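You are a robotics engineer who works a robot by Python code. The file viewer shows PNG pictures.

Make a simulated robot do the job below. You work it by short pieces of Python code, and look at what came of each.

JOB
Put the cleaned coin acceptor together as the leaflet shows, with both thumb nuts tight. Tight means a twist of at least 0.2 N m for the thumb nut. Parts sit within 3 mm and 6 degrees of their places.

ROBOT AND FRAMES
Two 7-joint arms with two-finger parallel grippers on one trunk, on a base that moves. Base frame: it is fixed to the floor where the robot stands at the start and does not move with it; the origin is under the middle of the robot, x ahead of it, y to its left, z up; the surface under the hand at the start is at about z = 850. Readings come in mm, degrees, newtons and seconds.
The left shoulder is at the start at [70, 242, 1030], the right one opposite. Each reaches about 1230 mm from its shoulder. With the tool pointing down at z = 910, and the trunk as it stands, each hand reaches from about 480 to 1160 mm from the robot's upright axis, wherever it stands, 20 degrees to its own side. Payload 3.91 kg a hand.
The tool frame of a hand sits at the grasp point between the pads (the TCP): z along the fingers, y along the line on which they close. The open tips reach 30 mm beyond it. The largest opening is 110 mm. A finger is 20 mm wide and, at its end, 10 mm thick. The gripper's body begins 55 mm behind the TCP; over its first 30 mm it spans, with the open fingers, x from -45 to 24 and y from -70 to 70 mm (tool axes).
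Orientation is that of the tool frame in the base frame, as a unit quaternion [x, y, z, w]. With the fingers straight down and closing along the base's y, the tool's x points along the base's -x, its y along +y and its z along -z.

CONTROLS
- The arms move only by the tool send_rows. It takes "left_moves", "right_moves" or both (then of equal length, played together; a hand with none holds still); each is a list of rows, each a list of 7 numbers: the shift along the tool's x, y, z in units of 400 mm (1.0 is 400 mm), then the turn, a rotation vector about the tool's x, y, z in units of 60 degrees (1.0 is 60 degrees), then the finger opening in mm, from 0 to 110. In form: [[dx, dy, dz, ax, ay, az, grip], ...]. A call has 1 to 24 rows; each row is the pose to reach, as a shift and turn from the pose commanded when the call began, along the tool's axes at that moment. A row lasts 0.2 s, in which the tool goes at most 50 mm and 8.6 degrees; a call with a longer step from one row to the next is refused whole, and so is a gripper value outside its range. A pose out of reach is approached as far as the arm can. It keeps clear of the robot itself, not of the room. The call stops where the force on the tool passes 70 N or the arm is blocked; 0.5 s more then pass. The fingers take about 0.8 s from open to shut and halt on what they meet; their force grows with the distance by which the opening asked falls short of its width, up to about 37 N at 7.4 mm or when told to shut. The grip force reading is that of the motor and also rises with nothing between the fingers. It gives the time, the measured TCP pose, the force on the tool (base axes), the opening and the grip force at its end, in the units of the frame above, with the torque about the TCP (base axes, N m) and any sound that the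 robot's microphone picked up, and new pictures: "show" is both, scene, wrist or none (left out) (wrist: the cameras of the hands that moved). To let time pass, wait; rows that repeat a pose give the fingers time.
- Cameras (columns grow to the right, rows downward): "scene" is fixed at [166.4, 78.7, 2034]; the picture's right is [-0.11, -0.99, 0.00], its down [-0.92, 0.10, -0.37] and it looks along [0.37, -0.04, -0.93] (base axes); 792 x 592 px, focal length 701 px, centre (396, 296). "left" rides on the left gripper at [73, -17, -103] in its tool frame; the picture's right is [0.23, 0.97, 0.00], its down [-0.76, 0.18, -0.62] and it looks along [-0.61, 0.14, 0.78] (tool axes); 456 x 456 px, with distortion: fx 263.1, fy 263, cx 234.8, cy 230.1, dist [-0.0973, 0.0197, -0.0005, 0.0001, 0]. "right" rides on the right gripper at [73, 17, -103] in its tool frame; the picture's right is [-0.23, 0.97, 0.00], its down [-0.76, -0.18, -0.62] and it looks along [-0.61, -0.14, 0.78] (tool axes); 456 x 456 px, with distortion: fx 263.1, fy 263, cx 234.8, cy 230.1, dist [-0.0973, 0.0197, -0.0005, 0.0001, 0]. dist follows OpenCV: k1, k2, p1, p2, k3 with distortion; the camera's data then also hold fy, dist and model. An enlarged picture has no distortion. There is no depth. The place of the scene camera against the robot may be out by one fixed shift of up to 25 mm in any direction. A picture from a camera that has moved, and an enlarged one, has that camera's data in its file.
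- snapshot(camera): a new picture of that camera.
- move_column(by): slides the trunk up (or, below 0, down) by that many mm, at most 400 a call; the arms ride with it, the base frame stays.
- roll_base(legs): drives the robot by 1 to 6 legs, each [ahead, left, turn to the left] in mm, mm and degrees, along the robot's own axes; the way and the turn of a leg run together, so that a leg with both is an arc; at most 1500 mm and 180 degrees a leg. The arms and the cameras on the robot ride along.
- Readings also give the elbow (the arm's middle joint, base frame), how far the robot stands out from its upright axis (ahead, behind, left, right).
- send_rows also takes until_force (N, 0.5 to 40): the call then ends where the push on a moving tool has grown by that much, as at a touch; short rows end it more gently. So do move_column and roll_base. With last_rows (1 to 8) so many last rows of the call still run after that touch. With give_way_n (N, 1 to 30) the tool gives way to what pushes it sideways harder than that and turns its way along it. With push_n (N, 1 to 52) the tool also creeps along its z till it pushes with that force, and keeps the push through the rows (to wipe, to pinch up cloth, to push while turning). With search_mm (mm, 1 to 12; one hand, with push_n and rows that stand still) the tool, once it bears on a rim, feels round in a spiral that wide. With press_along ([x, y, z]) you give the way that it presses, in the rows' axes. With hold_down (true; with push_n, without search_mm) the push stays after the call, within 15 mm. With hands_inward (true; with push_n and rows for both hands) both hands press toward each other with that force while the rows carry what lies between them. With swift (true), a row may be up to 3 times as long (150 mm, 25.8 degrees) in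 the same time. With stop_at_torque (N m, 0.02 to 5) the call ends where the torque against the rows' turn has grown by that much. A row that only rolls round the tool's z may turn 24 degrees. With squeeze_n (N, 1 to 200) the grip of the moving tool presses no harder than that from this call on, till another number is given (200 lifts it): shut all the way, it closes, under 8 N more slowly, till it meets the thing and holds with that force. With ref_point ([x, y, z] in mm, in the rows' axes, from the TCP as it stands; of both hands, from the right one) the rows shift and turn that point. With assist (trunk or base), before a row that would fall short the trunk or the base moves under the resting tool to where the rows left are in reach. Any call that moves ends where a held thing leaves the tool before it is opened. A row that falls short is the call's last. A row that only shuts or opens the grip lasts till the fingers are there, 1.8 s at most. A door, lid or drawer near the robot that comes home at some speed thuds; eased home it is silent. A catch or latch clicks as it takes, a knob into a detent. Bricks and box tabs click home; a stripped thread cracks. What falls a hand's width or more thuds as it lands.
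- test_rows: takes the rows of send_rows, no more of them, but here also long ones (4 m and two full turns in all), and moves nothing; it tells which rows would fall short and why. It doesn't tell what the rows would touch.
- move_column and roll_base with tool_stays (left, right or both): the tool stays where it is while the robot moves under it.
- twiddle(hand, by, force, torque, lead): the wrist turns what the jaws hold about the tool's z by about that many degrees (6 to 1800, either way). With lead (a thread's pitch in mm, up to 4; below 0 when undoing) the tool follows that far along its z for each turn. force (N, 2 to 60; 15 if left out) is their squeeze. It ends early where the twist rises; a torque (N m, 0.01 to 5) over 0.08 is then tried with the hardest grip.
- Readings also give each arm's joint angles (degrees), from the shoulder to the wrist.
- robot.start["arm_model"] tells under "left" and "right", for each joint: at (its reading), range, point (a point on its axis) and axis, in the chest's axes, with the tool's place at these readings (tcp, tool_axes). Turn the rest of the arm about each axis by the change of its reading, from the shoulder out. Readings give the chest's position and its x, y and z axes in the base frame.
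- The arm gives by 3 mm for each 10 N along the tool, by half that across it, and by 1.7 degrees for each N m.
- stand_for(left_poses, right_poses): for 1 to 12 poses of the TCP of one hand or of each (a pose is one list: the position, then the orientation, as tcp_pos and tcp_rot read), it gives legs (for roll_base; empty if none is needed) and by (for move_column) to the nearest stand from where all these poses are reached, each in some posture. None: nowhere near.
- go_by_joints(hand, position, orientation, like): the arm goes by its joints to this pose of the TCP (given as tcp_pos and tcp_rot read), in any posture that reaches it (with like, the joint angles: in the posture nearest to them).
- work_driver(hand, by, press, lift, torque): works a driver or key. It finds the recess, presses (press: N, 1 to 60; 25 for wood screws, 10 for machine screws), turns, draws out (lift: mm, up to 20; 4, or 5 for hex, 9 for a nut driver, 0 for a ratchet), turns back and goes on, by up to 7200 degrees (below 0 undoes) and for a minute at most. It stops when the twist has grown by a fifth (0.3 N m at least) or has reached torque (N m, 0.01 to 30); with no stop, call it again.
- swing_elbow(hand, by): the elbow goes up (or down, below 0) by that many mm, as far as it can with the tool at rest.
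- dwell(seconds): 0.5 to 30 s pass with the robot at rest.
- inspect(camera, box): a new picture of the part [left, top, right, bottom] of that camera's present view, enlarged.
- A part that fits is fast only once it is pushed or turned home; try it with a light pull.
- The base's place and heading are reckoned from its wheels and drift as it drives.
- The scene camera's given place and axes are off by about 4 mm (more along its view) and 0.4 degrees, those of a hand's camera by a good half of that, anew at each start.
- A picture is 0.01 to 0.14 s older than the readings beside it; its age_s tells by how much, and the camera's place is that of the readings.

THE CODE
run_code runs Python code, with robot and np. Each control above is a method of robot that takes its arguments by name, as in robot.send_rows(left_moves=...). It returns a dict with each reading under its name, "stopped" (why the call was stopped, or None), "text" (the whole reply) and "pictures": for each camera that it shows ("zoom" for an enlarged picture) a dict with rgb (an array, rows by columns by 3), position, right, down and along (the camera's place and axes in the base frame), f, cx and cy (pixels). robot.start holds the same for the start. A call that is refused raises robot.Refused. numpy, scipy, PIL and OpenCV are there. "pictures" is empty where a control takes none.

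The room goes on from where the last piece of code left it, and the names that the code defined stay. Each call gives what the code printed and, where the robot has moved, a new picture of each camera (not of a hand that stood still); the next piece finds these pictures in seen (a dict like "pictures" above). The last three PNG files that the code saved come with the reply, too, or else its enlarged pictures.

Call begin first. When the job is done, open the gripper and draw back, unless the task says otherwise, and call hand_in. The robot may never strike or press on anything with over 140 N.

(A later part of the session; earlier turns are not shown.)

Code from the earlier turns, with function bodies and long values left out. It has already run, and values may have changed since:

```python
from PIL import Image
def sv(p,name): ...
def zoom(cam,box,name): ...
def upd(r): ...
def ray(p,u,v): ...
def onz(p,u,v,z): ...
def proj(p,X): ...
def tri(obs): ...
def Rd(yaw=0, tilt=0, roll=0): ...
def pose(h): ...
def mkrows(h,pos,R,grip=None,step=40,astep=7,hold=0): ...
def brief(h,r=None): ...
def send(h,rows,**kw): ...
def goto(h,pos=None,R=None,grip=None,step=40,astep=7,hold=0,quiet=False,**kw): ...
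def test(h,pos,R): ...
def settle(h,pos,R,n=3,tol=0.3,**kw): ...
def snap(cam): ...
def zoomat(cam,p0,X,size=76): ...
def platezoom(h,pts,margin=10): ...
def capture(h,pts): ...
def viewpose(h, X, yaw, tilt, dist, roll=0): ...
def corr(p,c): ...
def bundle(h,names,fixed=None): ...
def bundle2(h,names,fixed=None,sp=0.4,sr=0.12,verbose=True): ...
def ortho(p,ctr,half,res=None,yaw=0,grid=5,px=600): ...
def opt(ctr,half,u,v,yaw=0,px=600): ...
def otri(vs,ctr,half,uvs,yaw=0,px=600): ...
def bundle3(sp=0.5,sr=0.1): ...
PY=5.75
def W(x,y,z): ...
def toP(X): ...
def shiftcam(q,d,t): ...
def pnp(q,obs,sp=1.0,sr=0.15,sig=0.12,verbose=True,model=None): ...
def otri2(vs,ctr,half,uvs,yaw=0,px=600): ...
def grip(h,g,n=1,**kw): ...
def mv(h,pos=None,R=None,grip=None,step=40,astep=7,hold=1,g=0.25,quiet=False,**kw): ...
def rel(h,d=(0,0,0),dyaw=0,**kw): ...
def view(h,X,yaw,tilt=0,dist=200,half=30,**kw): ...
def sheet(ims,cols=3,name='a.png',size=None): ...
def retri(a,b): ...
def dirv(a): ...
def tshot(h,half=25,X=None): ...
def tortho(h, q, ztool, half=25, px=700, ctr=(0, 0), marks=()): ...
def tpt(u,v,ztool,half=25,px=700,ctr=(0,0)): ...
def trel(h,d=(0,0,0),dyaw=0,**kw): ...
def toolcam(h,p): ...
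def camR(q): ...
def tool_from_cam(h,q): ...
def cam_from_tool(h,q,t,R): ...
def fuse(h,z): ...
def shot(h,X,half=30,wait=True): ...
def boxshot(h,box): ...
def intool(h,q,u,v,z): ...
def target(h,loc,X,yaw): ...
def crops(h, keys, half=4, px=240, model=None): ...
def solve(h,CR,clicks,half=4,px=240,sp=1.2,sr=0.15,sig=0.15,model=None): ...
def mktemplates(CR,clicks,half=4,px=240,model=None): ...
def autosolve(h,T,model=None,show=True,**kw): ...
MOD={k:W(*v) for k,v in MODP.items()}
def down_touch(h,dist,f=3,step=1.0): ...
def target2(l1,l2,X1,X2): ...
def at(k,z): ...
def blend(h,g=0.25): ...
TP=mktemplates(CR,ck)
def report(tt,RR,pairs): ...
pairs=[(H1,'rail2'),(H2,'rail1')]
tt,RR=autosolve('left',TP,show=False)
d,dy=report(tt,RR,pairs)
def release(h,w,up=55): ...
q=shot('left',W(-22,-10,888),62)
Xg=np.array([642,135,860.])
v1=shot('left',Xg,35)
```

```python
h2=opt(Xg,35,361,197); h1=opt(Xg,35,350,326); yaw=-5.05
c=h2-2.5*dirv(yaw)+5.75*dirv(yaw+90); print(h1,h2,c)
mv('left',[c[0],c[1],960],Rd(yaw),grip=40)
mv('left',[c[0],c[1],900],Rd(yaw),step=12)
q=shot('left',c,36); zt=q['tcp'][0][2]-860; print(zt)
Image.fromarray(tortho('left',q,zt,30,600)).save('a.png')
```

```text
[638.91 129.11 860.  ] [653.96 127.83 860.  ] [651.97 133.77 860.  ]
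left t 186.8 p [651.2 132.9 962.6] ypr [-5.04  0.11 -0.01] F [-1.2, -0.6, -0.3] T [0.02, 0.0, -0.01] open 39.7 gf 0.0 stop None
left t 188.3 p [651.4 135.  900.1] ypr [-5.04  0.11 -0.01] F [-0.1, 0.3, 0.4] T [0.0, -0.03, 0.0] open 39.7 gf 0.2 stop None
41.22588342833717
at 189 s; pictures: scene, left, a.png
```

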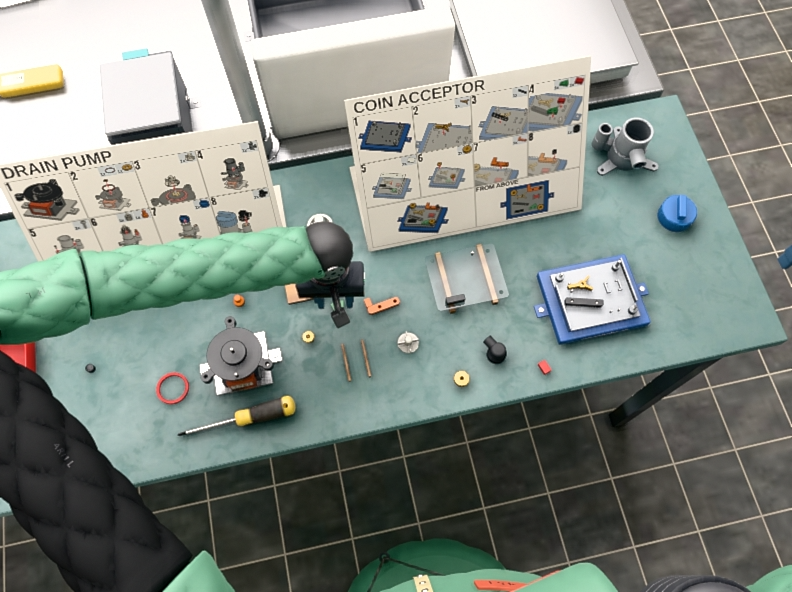

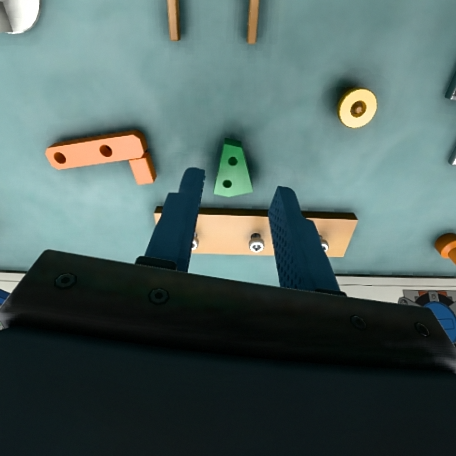

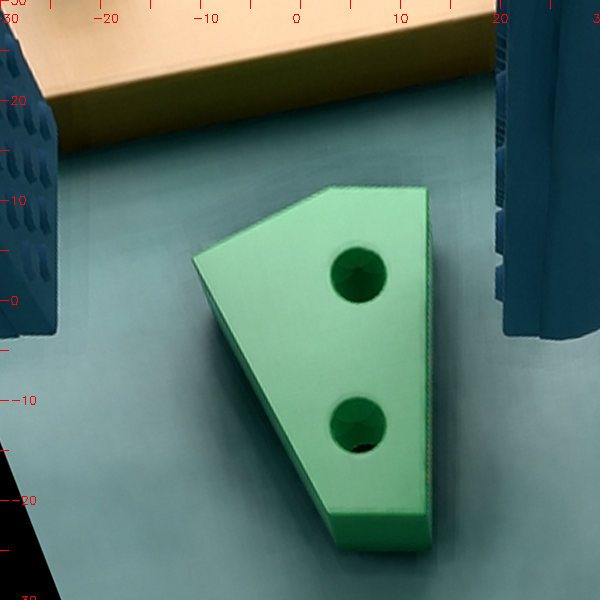

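```python
def pick(h,corr_t,drop,w_half=30,rise=3.5,force=25,ztop=23.5,lift=25):
    trel(h,[corr_t[0],corr_t[1],drop],step=7)
    r=down_touch(h,13); assert r['stopped']
    z0=pose(h)[0][2]
    rel(h,[0,0,rise],step=2,hold=2)
    grip(h,0,n=3,squeeze_n=force); brief(h)
    q=tshot(h,w_half+8); a=tortho(h,q,ztop,w_half,600)
    rel(h,[0,0,lift],step=10)
    q=tshot(h,w_half+8); b=tortho(h,q,ztop,w_half,600); brief(h)
    sheet([a,b],2); return q
q=pick('left',(-0.5,-1.4),13)
```

```text
left t 189.5 p [651.1 133.5 887.8] ypr [-5.04  0.23 -0.01] F [-0.5, -0.2, 0.2] T [-0.03, 0.0, 0.02] open 39.7 gf 0.1 stop None
left t 191.9 p [652.7 132.9 879.3] ypr [-5.04  0.11 -0.12] F [0.0, -1.3, -0.4] T [-0.05, -0.01, -0.01] open 39.8 gf 0.8 stop stopped in row 10 (left hand): the force on the tool changed by as much as was asked; the commanded pose now lies on the row's line, as far along as the tool got
left t 192.8 p [650.8 132.8 883.6] ypr [-5.04  0.11 -0.01] F [1.0, 0.7, 0.3] T [-0.01, -0.01, 0.02] open 39.7 gf 0.0 stop None
left t 194.6 p [650.5 132.6 884. ] ypr [-5.04  0.11 -0.01] F [-0.6, -0.1, -0.1] T [0.02, 0.0, 0.03] open 23.2 gf 22.3 stop None
left t 196.3 p [650.5 131.1 907.7] ypr [-5.04  0.11 -0.01] F [-0.1, -0.4, 0.4] T [0.0, 0.0, 0.01] open 23.2 gf 21.5 stop None
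left t 196.8 p [650.4 131.  907.6] ypr [-5.04  0.11 -0.01] F [-1.1, 0.0, 0.0] T [0.0, 0.0, 0.01] open 23.2 gf 21.5 stop None
at 197 s; pictures: scene, left, a.png
```

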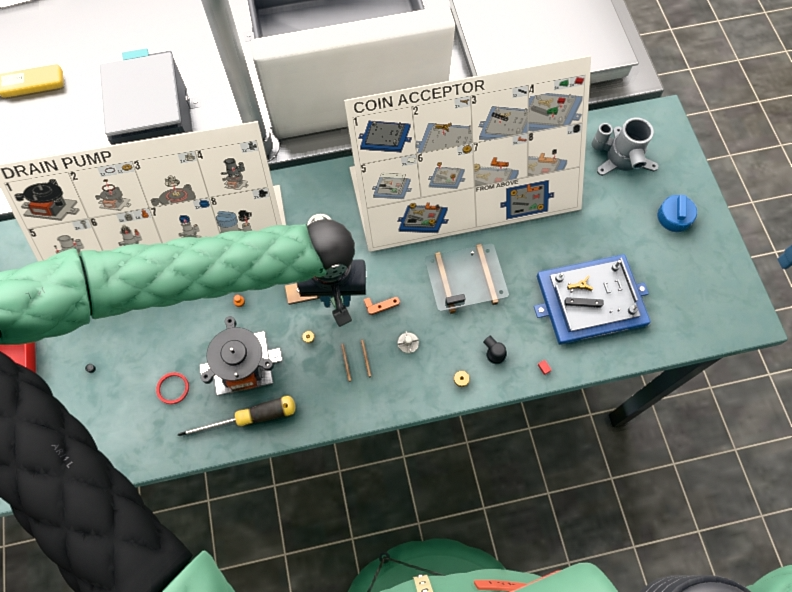

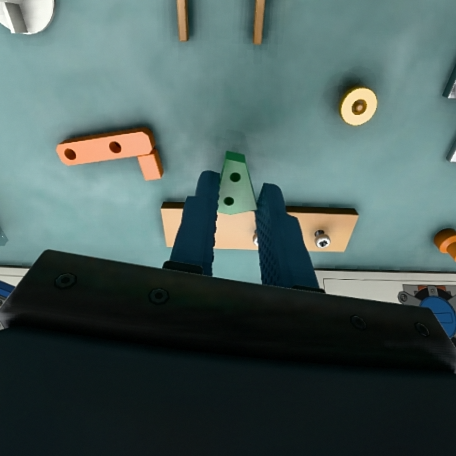

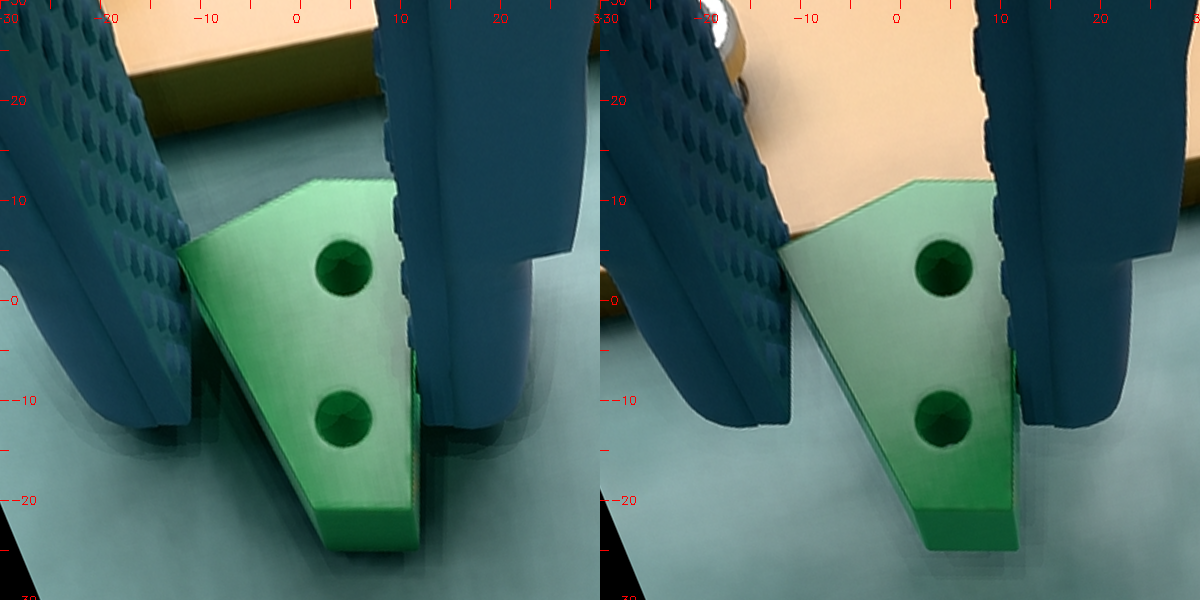

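```python
H1=np.array([11.9,-4.35,33.5]); H2=np.array([-3.15,-4.4,33.5])
pos,R,yaw=target2(H1,H2,at('green1',892),at('green2',892)); print(pos,yaw)
mv('left',[640,130,1020],Rd(-5))
mv('left',[590,-150,1020],Rd(-50))
mv('left',[pos[0],pos[1],1000],R)
mv('left',pos+[0,0,22],R,step=25)
mv('left',pos,R,step=5,until_force=4)
CR=crops('left',['pivot','rail1','rail2','post','studBR','pkTL','pkBL','pkTR','stopA','stopB','studTL'])
q=tshot('left',40); Image.fromarray(tortho('left',q,23.5,30,600)).save('b.png')
```

```text
[ 580.   -363.53  925.5 ] -84.05964927337023
left t 198.0 p [ 638.2  127.7 1021. ] ypr [-5.04  0.11 -0.01] F [0.0, 0.7, -0.1] T [-0.01, 0.0, 0.02] open 23.2 gf 21.5 stop None
left t 200.3 p [ 589.3 -150.1 1019.4] ypr [-49.95   0.1    0.21] F [0.8, 0.2, -0.3] T [0.0, -0.02, 0.0] open 23.2 gf 21.7 stop None
left t 202.3 p [ 580.1 -364.6 1000.6] ypr [-84.16   0.23   0.26] F [-0.4, 0.9, 0.0] T [0.03, 0.02, 0.01] open 23.2 gf 22.0 stop None
left t 203.3 p [ 579.1 -365.1  945.3] ypr [-84.     0.23   0.26] F [0.5, -0.3, -0.7] T [0.04, 0.01, 0.0] open 23.2 gf 21.8 stop None
left t 204.7 p [ 578.2 -363.   924. ] ypr [-83.92  -0.17   0.15] F [0.2, 0.7, -0.2] T [0.0, 0.0, 0.01] open 23.2 gf 21.3 stop None
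at 206 s; pictures: scene, left, a.png, b.png
```

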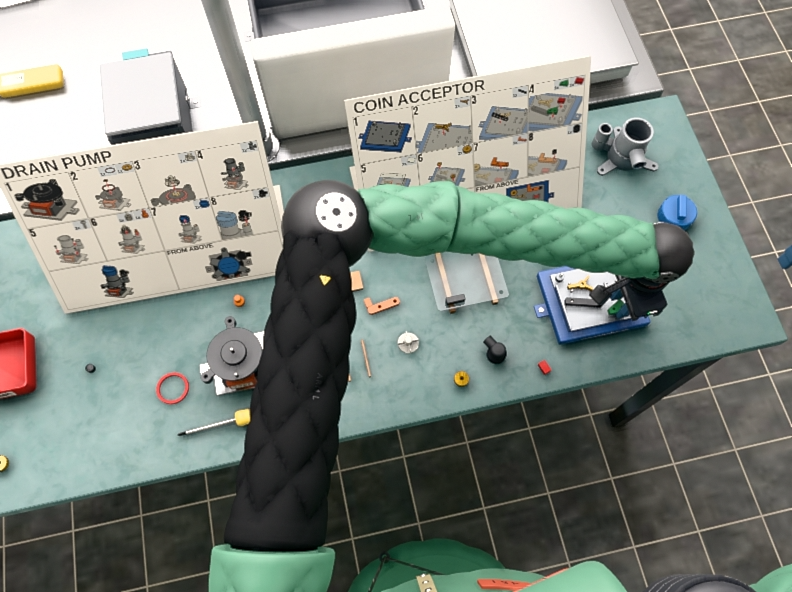

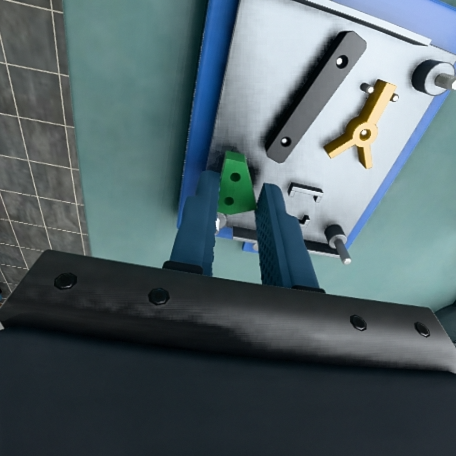

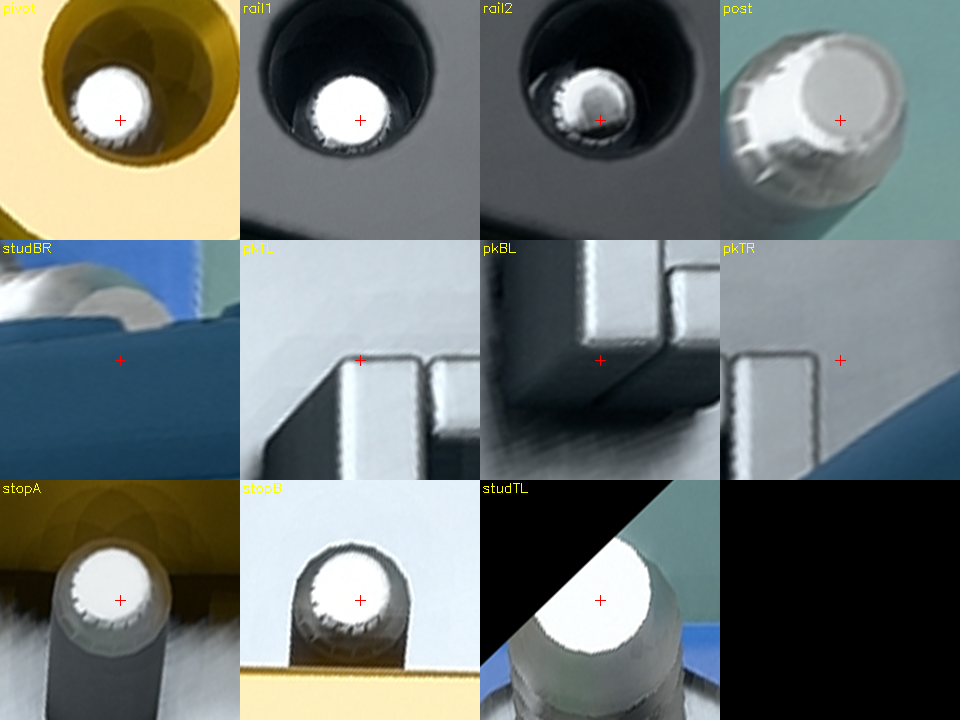

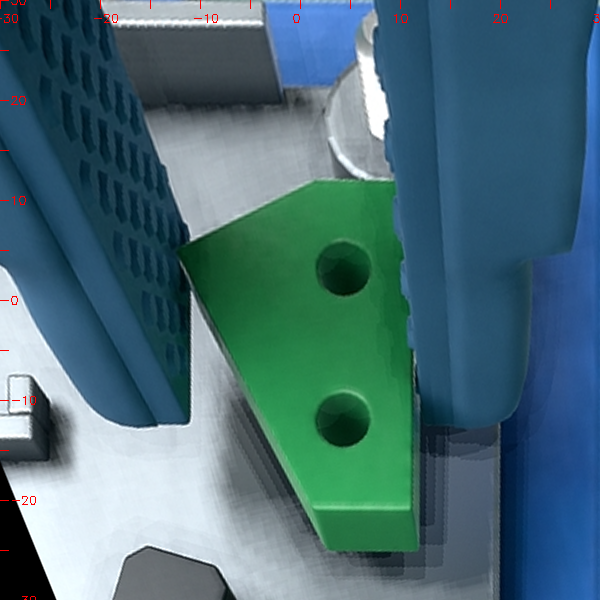

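```python
ck=dict(pivot=(112,103),rail1=(351,110),rail2=(598,104),post=(845,93),pkTL=(340,356),pkBL=(582,347),stopA=(111,587),stopB=(351,587))
tt,RR=solve('left',CR,ck); TP=mktemplates(CR,ck)
pairs=[(H1,'green1'),(H2,'green2')]
def align(h,pairs,zgoal,tt,RR,n=3,tol=0.3):
    for i in range(n):
        d,dy=report(tt,RR,pairs); dz=zgoal-np.mean([(tt+RR.apply(l))[2] for l,k in pairs])
        if np.linalg.norm(d)<tol and abs(dz)<1: break
        if abs(dy)<0.4:
            # leave the turn alone, only shift
            d=np.mean([(MOD[k] if isinstance(k,str) else k)-(tt+RR.apply(l)) for l,k in pairs],0); d[2]=0; dy=0
        rel(h,d+[0,0,dz*0.7 if abs(dz)>=1 else 0],dy,hold=2,step=2,quiet=True)
        tt,RR=autosolve(h,TP,show=False)
    else: report(tt,RR,pairs)
    return tt,RR
tt,RR=align('left',pairs,888,tt,RR)
q=tshot('left',40); Image.fromarray(tortho('left',q,23.5,30,400)).save('b.png')
```

```text
d [-0.36 -0.31 -0.06  0.01  0.06 -0.05] res [-0.07 -0.07  0.07  0.01 -0.02 -0.23 -0.11 -0.33  0.16  0.4  -0.08  0.29  0.01 -0.03  0.03 -0.04]
   off (plate axes) [-2.26  0.75] z 890.54
   off (plate axes) [-2.24  0.7 ] z 890.59
   correction [ 2.31 -0.51  0.  ] -0.07 tilt [-83.99  -0.17   0.07]
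scores [1.0, 0.99, 0.97, 0.99, 0.99, 1.0, 0.99, 0.99]
d [-0.44  0.27  0.8  -0.    0.06  0.01] res [-0.06 -0.1   0.05 -0.03 -0.04 -0.2  -0.06 -0.33  0.16  0.41 -0.11  0.29  0.04 -0.01  0.01 -0.02]
   off (plate axes) [0.95 0.36] z 888.67
   off (plate axes) [0.97 0.31] z 888.71
   correction [-0.92 -0.44  0.  ] -0.07 tilt [-83.99  -0.15   0.08]
scores [0.99, 0.99, 0.98, 0.99, 0.99, 1.0, 0.99, 0.99]
d [-1.2   1.19  0.38  0.01  0.07  0.  ] res [-0.12 -0.08  0.06 -0.02 -0.   -0.21 -0.1  -0.35  0.15  0.42 -0.08  0.31  0.03 -0.05  0.05 -0.04]
   off (plate axes) [-0.07 -0.34] z 889.97
   off (plate axes) [-0.05 -0.39] z 890.01
   correction [0.01 0.36 0.  ] -0.07 tilt [-83.99  -0.15   0.1 ]
scores [1.0, 1.0, 0.98, 0.99, 0.99, 1.0, 0.99, 1.0]
d [-0.39  0.56 -0.15  0.02  0.07 -0.01] res [-0.08 -0.09  0.06  0.02 -0.02 -0.21 -0.09 -0.35  0.13  0.41 -0.08  0.3   0.02 -0.05  0.05 -0.04]
   off (plate axes) [0.31 0.72] z 888.3
   off (plate axes) [0.33 0.67] z 888.35
   correction [-0.25 -0.73  0.  ] -0.06 tilt [-84.    -0.19   0.08]
at 210 s; pictures: scene, b.png
```

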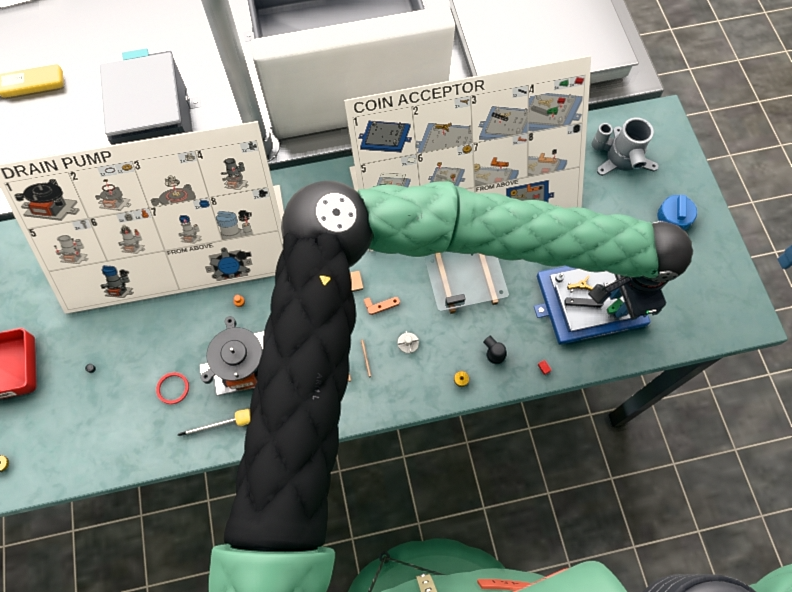

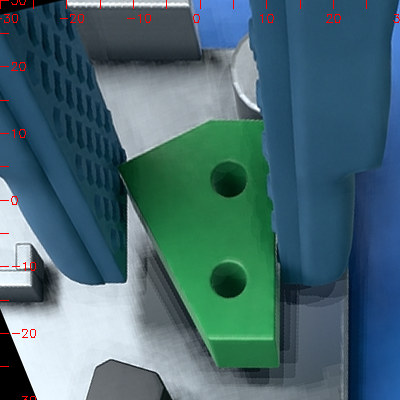

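```python
r=rel('left',[-0.2,-0.5,-1.5],step=0.5,until_force=6,hold=0)
if not r['stopped']: r=rel('left',[0,0,-11.5],step=0.5,until_force=6)
tt,RR=autosolve('left',TP,show=False); d,dy=report(tt,RR,pairs); brief('left')
q=tshot('left',40); Image.fromarray(tortho('left',q,23.5,30,500)).save('b.png')
```

```text
left t 211.2 p [ 581.9 -362.8  918.2] ypr [-83.92  -0.17   0.15] F [0.9, -1.2, 0.5] T [-0.05, 0.04, 0.04] open 23.2 gf 21.6 stop None
left t 216.2 p [ 579.8 -363.2  910.5] ypr [-83.92  -0.09   0.08] F [-1.4, 1.8, 4.2] T [0.06, -0.01, -0.01] open 23.2 gf 21.6 stop None
scores [0.98, 1.0, 0.98, 0.98, 0.99, 1.0, 0.98, 0.99]
d [ 0.04 -0.01  0.12  0.01  0.07 -0.  ] res [-0.09 -0.1   0.05  0.01 -0.01 -0.2  -0.1  -0.33  0.15  0.41 -0.07  0.3   0.01 -0.01  0.05 -0.06]
   off (plate axes) [-0.33  0.04] z 877.6
   off (plate axes) [-0.31 -0.01] z 877.6
   correction [0.31 0.01 0.  ] -0.07 tilt [-83.99  -0.    -0.01]
left t 216.7 p [ 579.8 -363.2  910.5] ypr [-83.92  -0.09   0.08] F [-1.0, 0.0, 4.7] T [0.04, 0.01, 0.02] open 23.2 gf 22.0 stop None
at 217 s; pictures: scene, left, b.png
```

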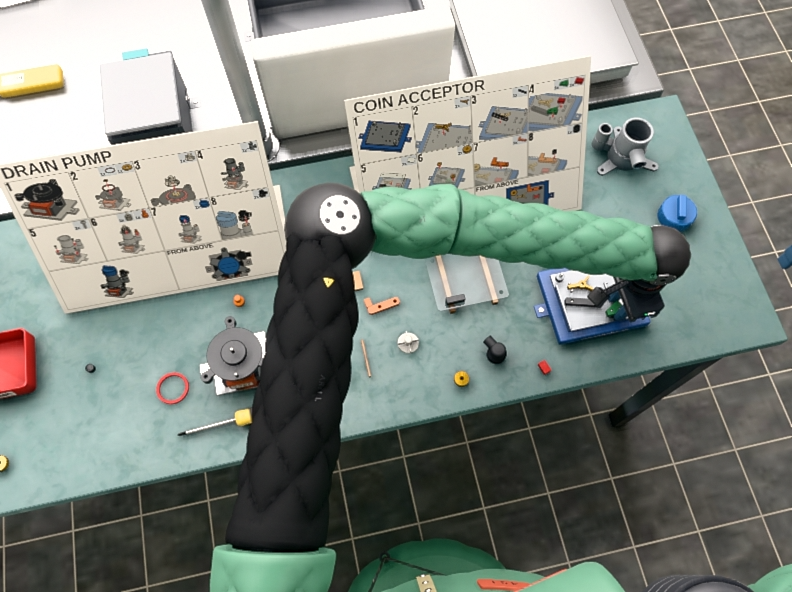

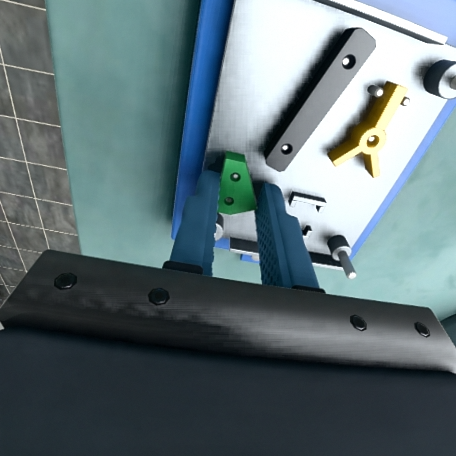

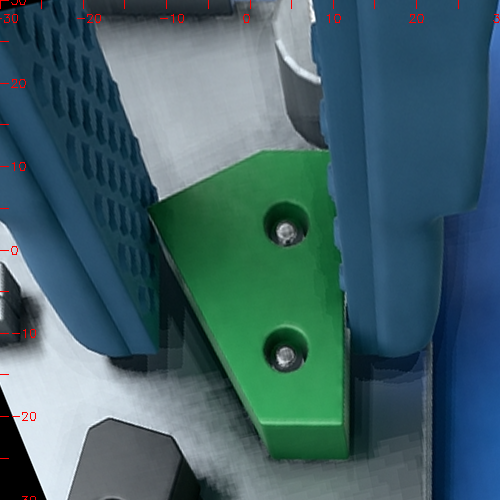

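```python
rel('left',[0,0,1],quiet=True)
release('left',29)
mv('left',[560,-330,1010],Rd(-50),grip=60)
Xm=np.array([492,-213,860.])
v1=view('left',Xm,-40,0,230,half=28)
v2=view('left',Xm,30,0,230,half=28)
sheet([ortho(v1,Xm,25),ortho(v2,Xm,25)],2)
```

```text
left t 218.9 p [ 579.4 -364.3  909.6] ypr [-84.     0.16   0.01] F [-0.2, -0.7, -0.3] T [0.02, -0.01, -0.02] open 28.9 gf 0.1 stop None
left t 221.0 p [ 579.8 -364.2  966.4] ypr [-84.     0.16   0.01] F [-0.3, 0.4, 0.6] T [-0.03, -0.01, 0.01] open 28.9 gf 0.1 stop None
left t 222.4 p [ 560.2 -330.8 1009.4] ypr [-50.05  -0.16   0.2 ] F [-0.6, -0.5, 0.3] T [-0.01, -0.02, -0.01] open 60.3 gf 0.0 stop None
left t 224.1 p [ 458.1 -207.3  961.8] ypr [-39.88   0.04   0.11] F [-0.4, 0.6, -0.4] T [0.03, 0.02, 0.01] open 60.3 gf 0.1 stop None
left t 226.9 p [ 474.6 -241.4  958.9] ypr [30.02  0.    0.  ] F [0.0, 0.6, -0.3] T [-0.02, 0.01, 0.01] open 60.3 gf 0.0 stop None
at 227 s; pictures: scene, left, a.png
```

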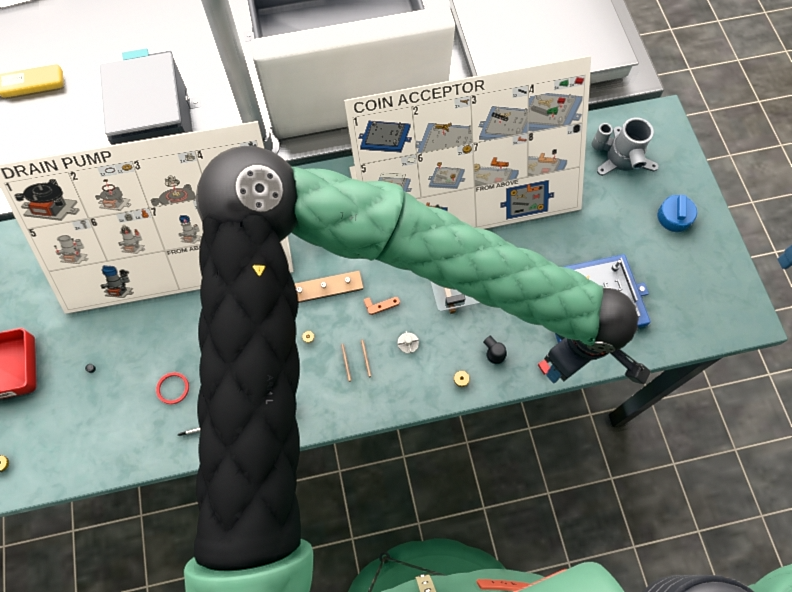

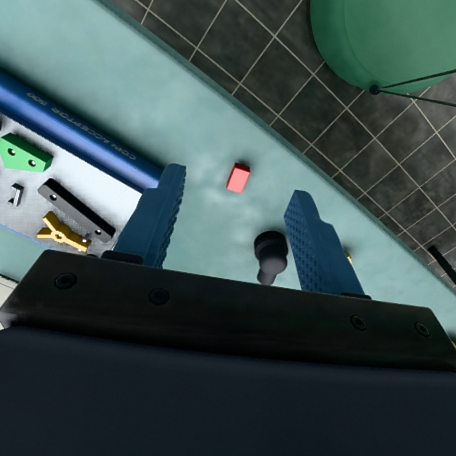

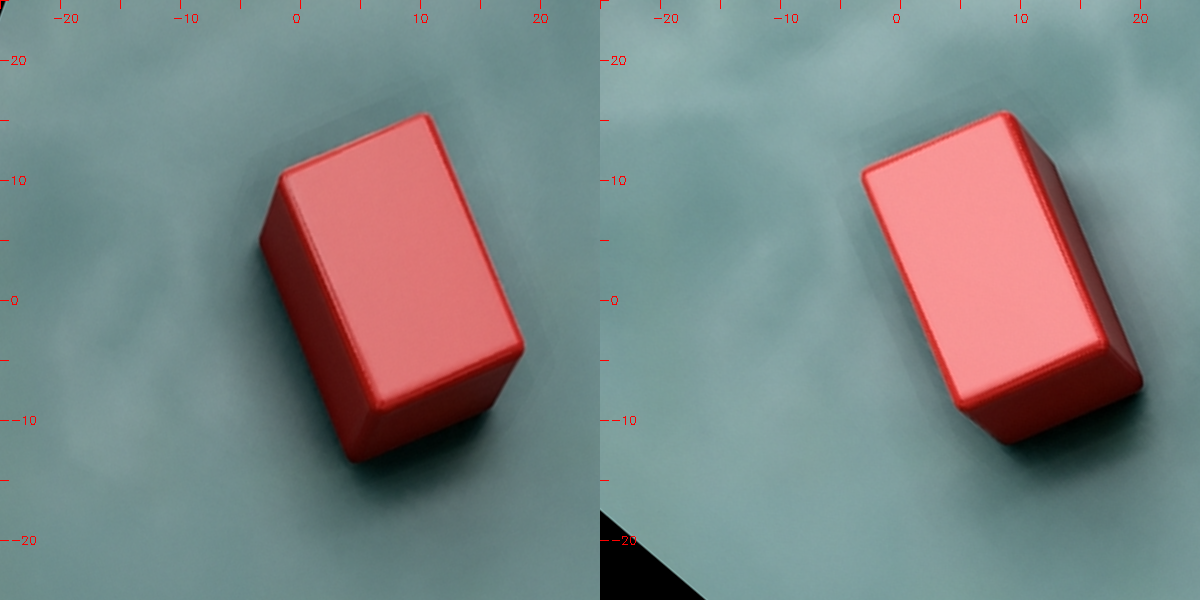

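```python
c=opt(Xm,25,386,260); yaw=21.9
mv('left',[c[0],c[1],945],Rd(yaw),grip=30)
mv('left',[c[0],c[1],900],Rd(yaw),step=12)
q=shot('left',c,36); zt=q['tcp'][0][2]-860; print(zt)
Image.fromarray(tortho('left',q,zt,30,600)).save('a.png')
```

```text
left t 228.9 p [ 495.9 -218.6  944.4] ypr [21.9   0.16  0.38] F [-1.3, 0.0, 0.2] T [0.06, -0.02, 0.0] open 29.7 gf 0.1 stop None
left t 230.2 p [ 494.4 -219.6  899.1] ypr [21.9  -0.07 -0.25] F [-0.2, -0.1, 0.2] T [0.02, 0.01, -0.01] open 29.7 gf 0.1 stop None
38.93883923512146
at 231 s; pictures: scene, left, a.png
```

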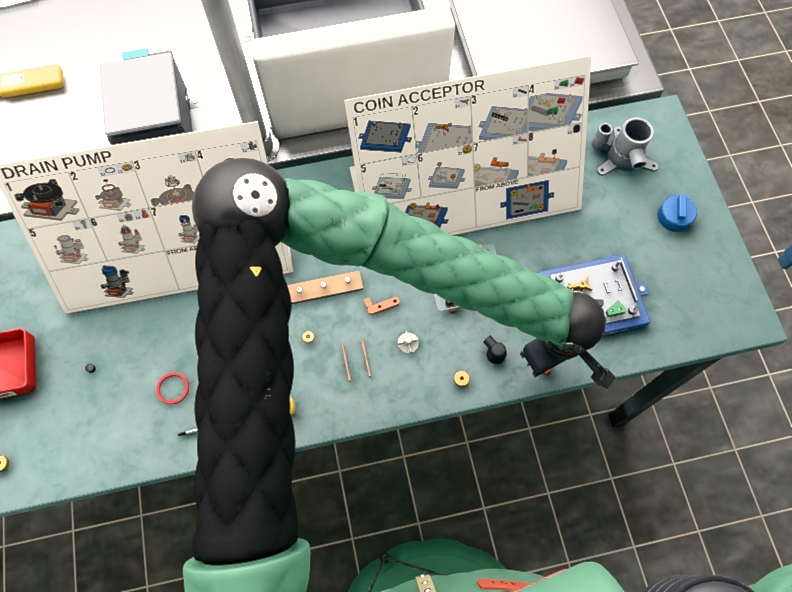

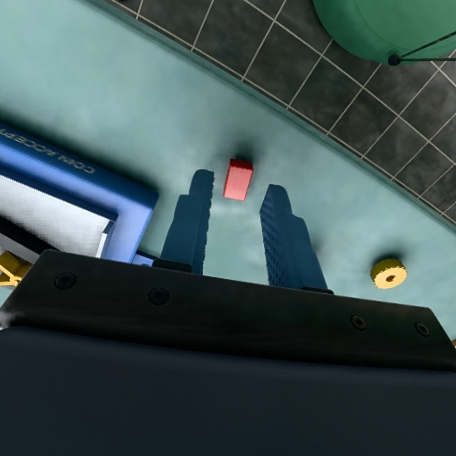

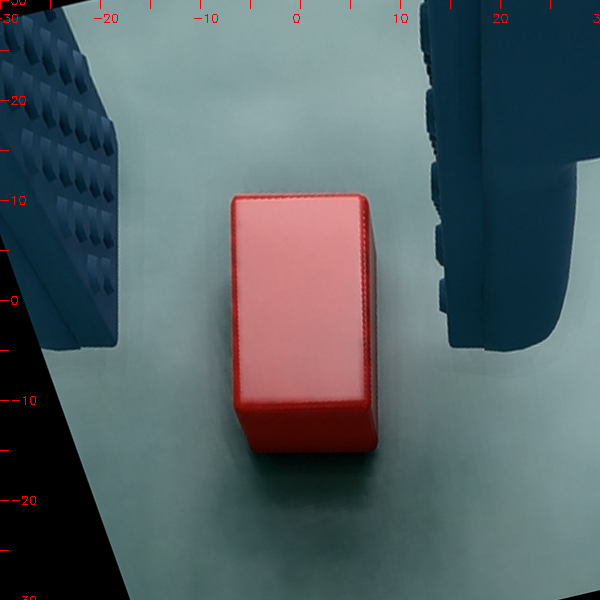

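```python
q=pick('left',(0,-0.4),11,rise=5.5,ztop=25.5,w_half=20)
```

```text
left t 231.3 p [ 495.6 -221.3  888.9] ypr [22.01  0.04 -0.22] F [-0.4, -0.2, -0.2] T [0.02, -0.01, -0.01] open 29.7 gf 0.1 stop None
left t 234.3 p [ 494.3 -220.6  880.4] ypr [22.01  0.04 -0.22] F [0.3, 0.1, 0.5] T [0.01, 0.04, -0.03] open 29.7 gf 0.1 stop stopped in row 12 (left hand): the force on the tool changed by as much as was asked; the commanded pose now lies on the row's line, as far along as the tool got
left t 235.3 p [ 495.  -219.1  886.2] ypr [21.9   0.04 -0.22] F [0.1, 0.2, 0.8] T [0.0, -0.01, 0.02] open 29.7 gf 0.0 stop None
left t 236.7 p [ 494.8 -219.1  885.9] ypr [21.9   0.25 -0.07] F [0.2, 0.3, -0.9] T [0.02, 0.0, 0.0] open 13.0 gf 24.7 stop None
left t 238.2 p [ 495.1 -220.9  909.8] ypr [21.9   0.25 -0.07] F [0.4, 0.1, 1.0] T [-0.01, 0.02, 0.03] open 13.0 gf 24.1 stop None
left t 238.7 p [ 495.2 -221.1  909.7] ypr [21.9   0.25 -0.07] F [0.1, 0.0, 0.1] T [-0.04, -0.01, -0.01] open 13.0 gf 24.5 stop None
at 239 s; pictures: scene, left, a.png
```

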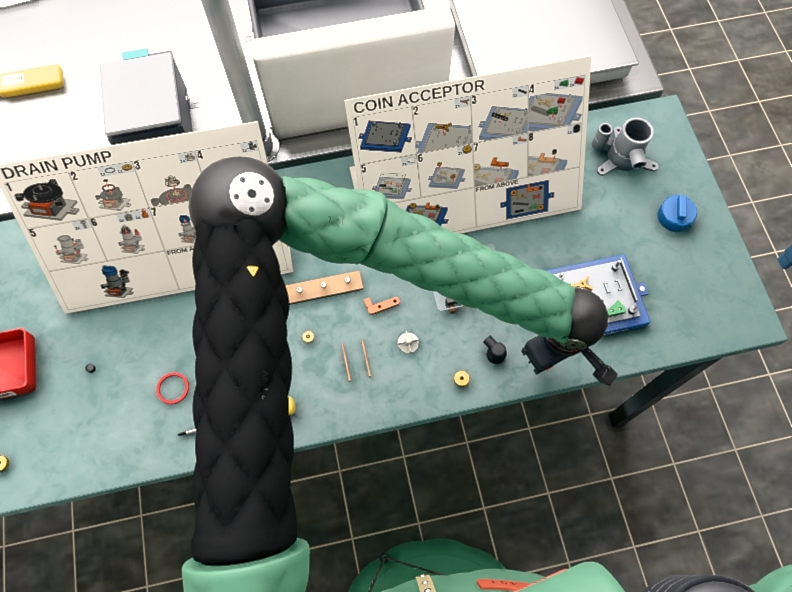

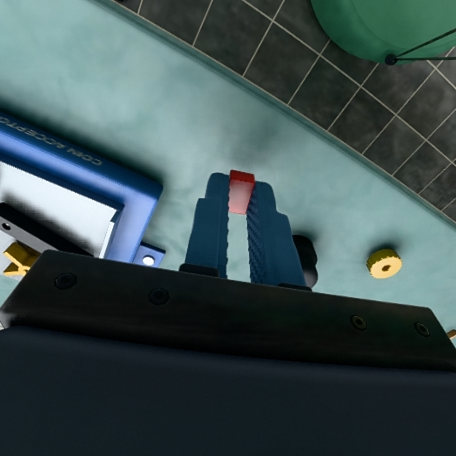

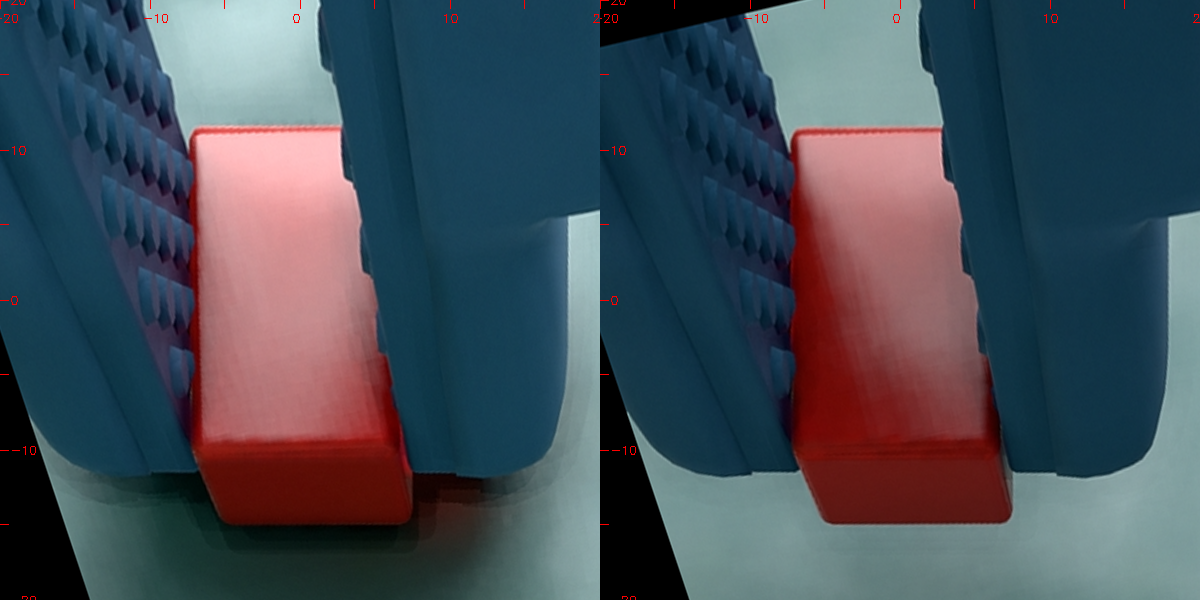

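```python
H1=np.array([-0.6+10,0.38,35.5]); H2=np.array([-0.6-10,0.38,35.5])
X1,X2=W(-14.1,-46.1,892),W(-14.1,-66.1,892)
pos,R,yaw=target2(H1,H2,X1,X2); print(pos,yaw)
mv('left',[495,-221,990],Rd(20))
mv('left',[pos[0],pos[1],990],R)
mv('left',pos+[0,0,22],R,step=25)
mv('left',pos,R,step=5,until_force=4)
CR=crops('left',['pivot','rail1','rail2','post','studBR','pkTL','pkBL','green1','green2','stopA','stopB','studTL'])
q=tshot('left',40); Image.fromarray(tortho('left',q,25.5,20,600)).save('b.png')
```

```text
[ 621.6  -367.12  927.5 ] -84.2500000000002
left t 239.8 p [ 496.2 -220.2  987.1] ypr [20.04  0.23  0.04] F [0.2, -0.8, -0.4] T [-0.01, 0.01, 0.0] open 13.0 gf 24.2 stop None
left t 243.4 p [ 623.1 -367.7  991.6] ypr [-84.41  -0.09   0.24] F [-0.4, -0.6, 0.5] T [0.01, -0.02, 0.03] open 13.0 gf 24.1 stop None
left t 244.6 p [ 620.6 -365.5  948.3] ypr [-84.25   0.16   0.01] F [-0.1, 0.5, -0.1] T [-0.01, 0.03, 0.04] open 13.0 gf 24.2 stop None
left t 246.0 p [ 619.7 -368.2  925.5] ypr [-84.25   0.16   0.01] F [0.8, 0.4, -0.9] T [-0.01, -0.01, -0.01] open 13.0 gf 23.7 stop None
at 247 s; pictures: scene, left, a.png, b.png
```

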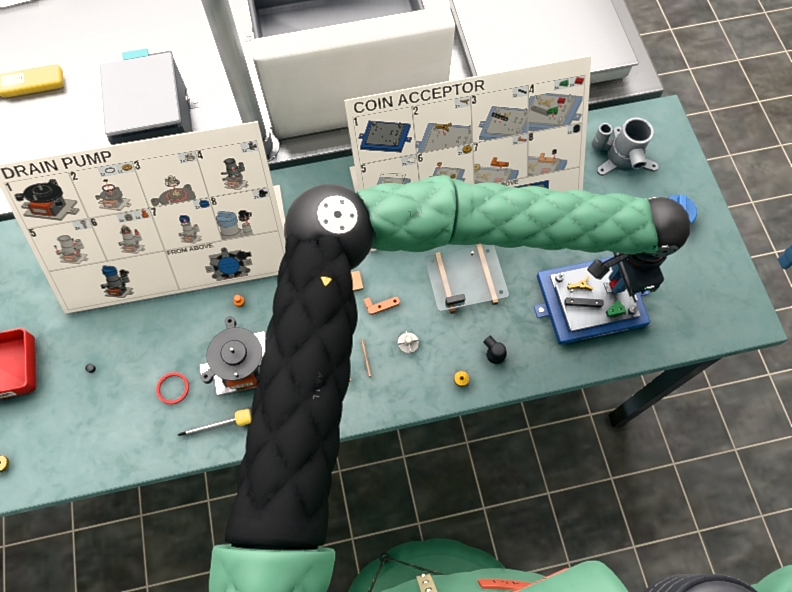

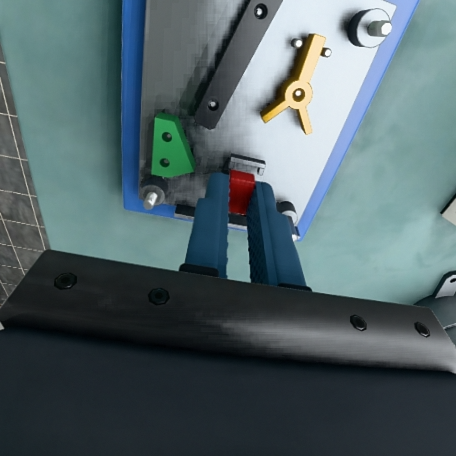

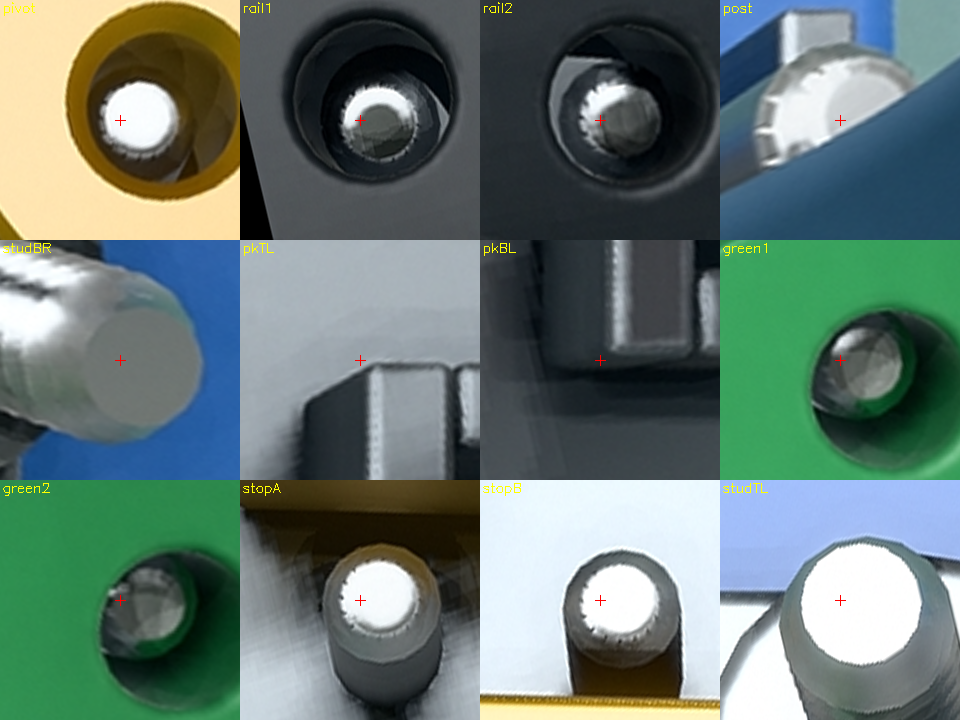

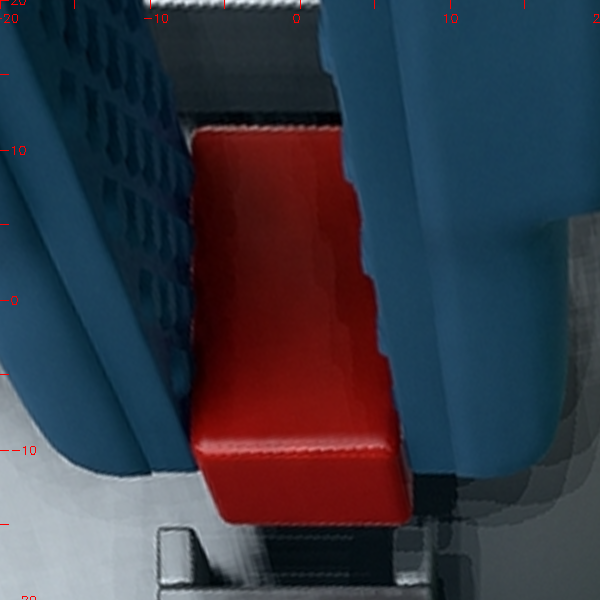

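```python
ck=dict(pivot=(140,115),rail1=(380,122),rail2=(624,118),studBR=(143,366),pkTL=(367,363),pkBL=(608,356),stopA=(380,595),stopB=(621,598),studTL=(861,604))
tt,RR=solve('left',CR,ck); TP=mktemplates(CR,ck)
pairs=[(H1,X1),(H2,X2)]
tt,RR=align('left',pairs,885.5,tt,RR,tol=0.35)
q=tshot('left',40); Image.fromarray(tortho('left',q,35.5,20,600)).save('b.png')
```

```text
d [-0.13  0.64  0.18  0.01 -0.08  0.03] res [-0.14 -0.09  0.13  0.01  0.02 -0.23  0.27 -0.14 -0.02  0.32 -0.18  0.25 -0.13 -0.07 -0.04 -0.07  0.11  0.02]
   off (plate axes) [-2.57 -0.35] z 890.57
   off (plate axes) [-2.56 -0.35] z 890.52
   correction [2.52 0.61 0.  ] -0.05 tilt [-84.2    0.14   0.06]
scores [0.99, 0.97, 0.94, 0.97, 0.97, 0.95, 0.99, 0.99, 0.98]
d [-0.75  0.7   0.59  0.02 -0.09  0.04] res [-0.16 -0.1   0.12 -0.03  0.07 -0.23  0.28 -0.15 -0.05  0.35 -0.21  0.27 -0.13 -0.05 -0.03 -0.08  0.11  0.01]
   off (plate axes) [ 1.54 -0.5 ] z 886.62
   off (plate axes) [ 1.56 -0.5 ] z 886.56
   correction [-1.59  0.34 -0.  ] -0.05 tilt [-84.2    0.19   0.05]
scores [1.0, 0.98, 0.97, 0.98, 0.93, 0.98, 0.99, 0.99, 0.99]
d [-1.01  0.   -0.05 -0.   -0.08  0.06] res [-0.14 -0.13  0.14  0.02  0.02 -0.22  0.28 -0.16 -0.04  0.35 -0.2   0.26 -0.14 -0.1  -0.05 -0.05  0.11  0.02]
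   off (plate axes) [-0.23 -0.04] z 886.95
   off (plate axes) [-0.22 -0.04] z 886.9
   correction [0.22 0.06 0.  ] -0.02 tilt [-84.23   0.13   0.08]
scores [0.99, 0.98, 0.98, 0.98, 0.94, 0.98, 0.99, 0.99, 0.99]
d [-0.99 -0.18  0.8  -0.   -0.09  0.03] res [-0.14 -0.14  0.11 -0.02  0.04 -0.25  0.26 -0.17 -0.04  0.35 -0.18  0.32 -0.11 -0.06 -0.06 -0.04  0.11  0.03]
   off (plate axes) [-0.98  0.23] z 886.19
   off (plate axes) [-0.96  0.23] z 886.14
   correction [ 0.99 -0.13  0.  ] -0.06 tilt [-84.19   0.15   0.12]
at 252 s; pictures: scene, left, b.png
```

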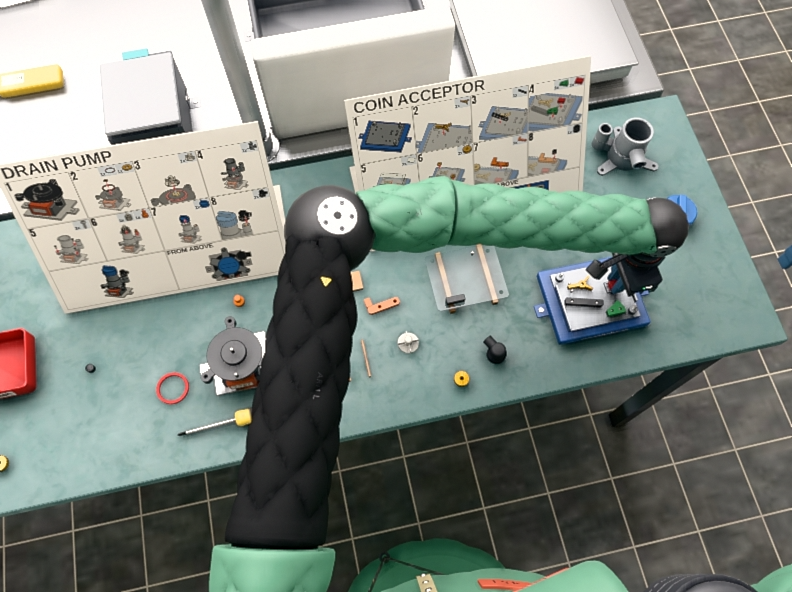

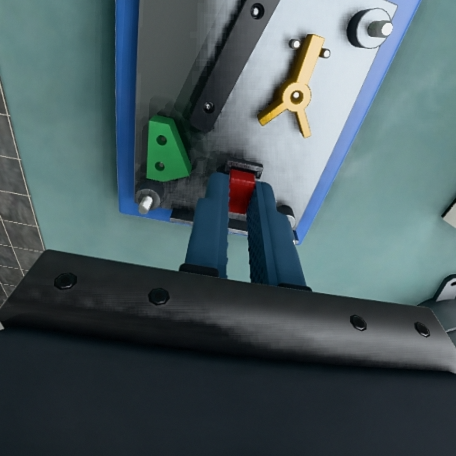

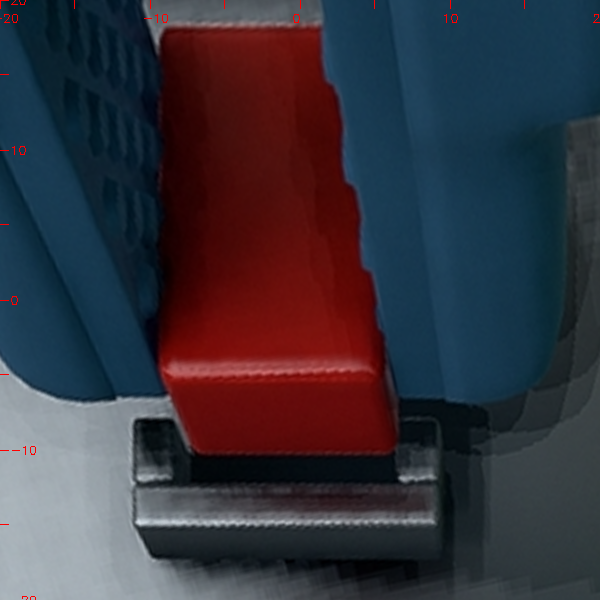

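```python
rel('left',[0.7,-0.1,-0.5],hold=2,quiet=True)
tt,RR=autosolve('left',TP,show=False); d,dy=report(tt,RR,pairs)
r=rel('left',d*0.5+[0,0,-4],step=0.4,until_force=4)
tt,RR=autosolve('left',TP,show=False); d,dy=report(tt,RR,pairs); brief('left')
q=tshot('left',40); Image.fromarray(tortho('left',q,tt[2]-883.7,20,500)).save('b.png')
```

```text
scores [0.99, 0.97, 0.96, 0.98, 0.91, 0.97, 0.99, 1.0, 0.98]
d [-0.91 -0.35  0.44  0.01 -0.1  -0.  ] res [-0.14 -0.12  0.12  0.    0.04 -0.21  0.26 -0.17 -0.03  0.38 -0.21  0.26 -0.13 -0.1  -0.03 -0.07  0.11  0.05]
   off (plate axes) [ 0.82 -0.06] z 885.19
   off (plate axes) [ 0.84 -0.06] z 885.14
   correction [-0.83 -0.03  0.  ] -0.05 tilt [-84.2    0.14   0.09]
left t 255.3 p [ 622.6 -366.6  916.7] ypr [-84.25   0.16   0.01] F [0.6, -0.7, 0.4] T [-0.01, 0.0, 0.0] open 13.0 gf 24.1 stop None
scores [0.99, 0.98, 0.95, 0.97, 0.96, 0.97, 0.99, 0.99, 0.98]
d [-0.7  -0.44  0.32  0.02 -0.08  0.02] res [-0.14 -0.1   0.12 -0.02  0.02 -0.26  0.29 -0.13 -0.08  0.31 -0.19  0.29 -0.13 -0.05 -0.01 -0.07  0.1   0.04]
   off (plate axes) [0.03 0.22] z 881.23
   off (plate axes) [0.05 0.22] z 881.17
   correction [-0.01 -0.22  0.  ] -0.06 tilt [-84.19   0.18   0.08]
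left t 255.8 p [ 622.5 -366.6  916.7] ypr [-84.25   0.16   0.01] F [-0.4, 0.0, -0.8] T [0.02, 0.02, -0.01] open 13.0 gf 24.0 stop None
at 256 s; pictures: scene, left, b.png
```

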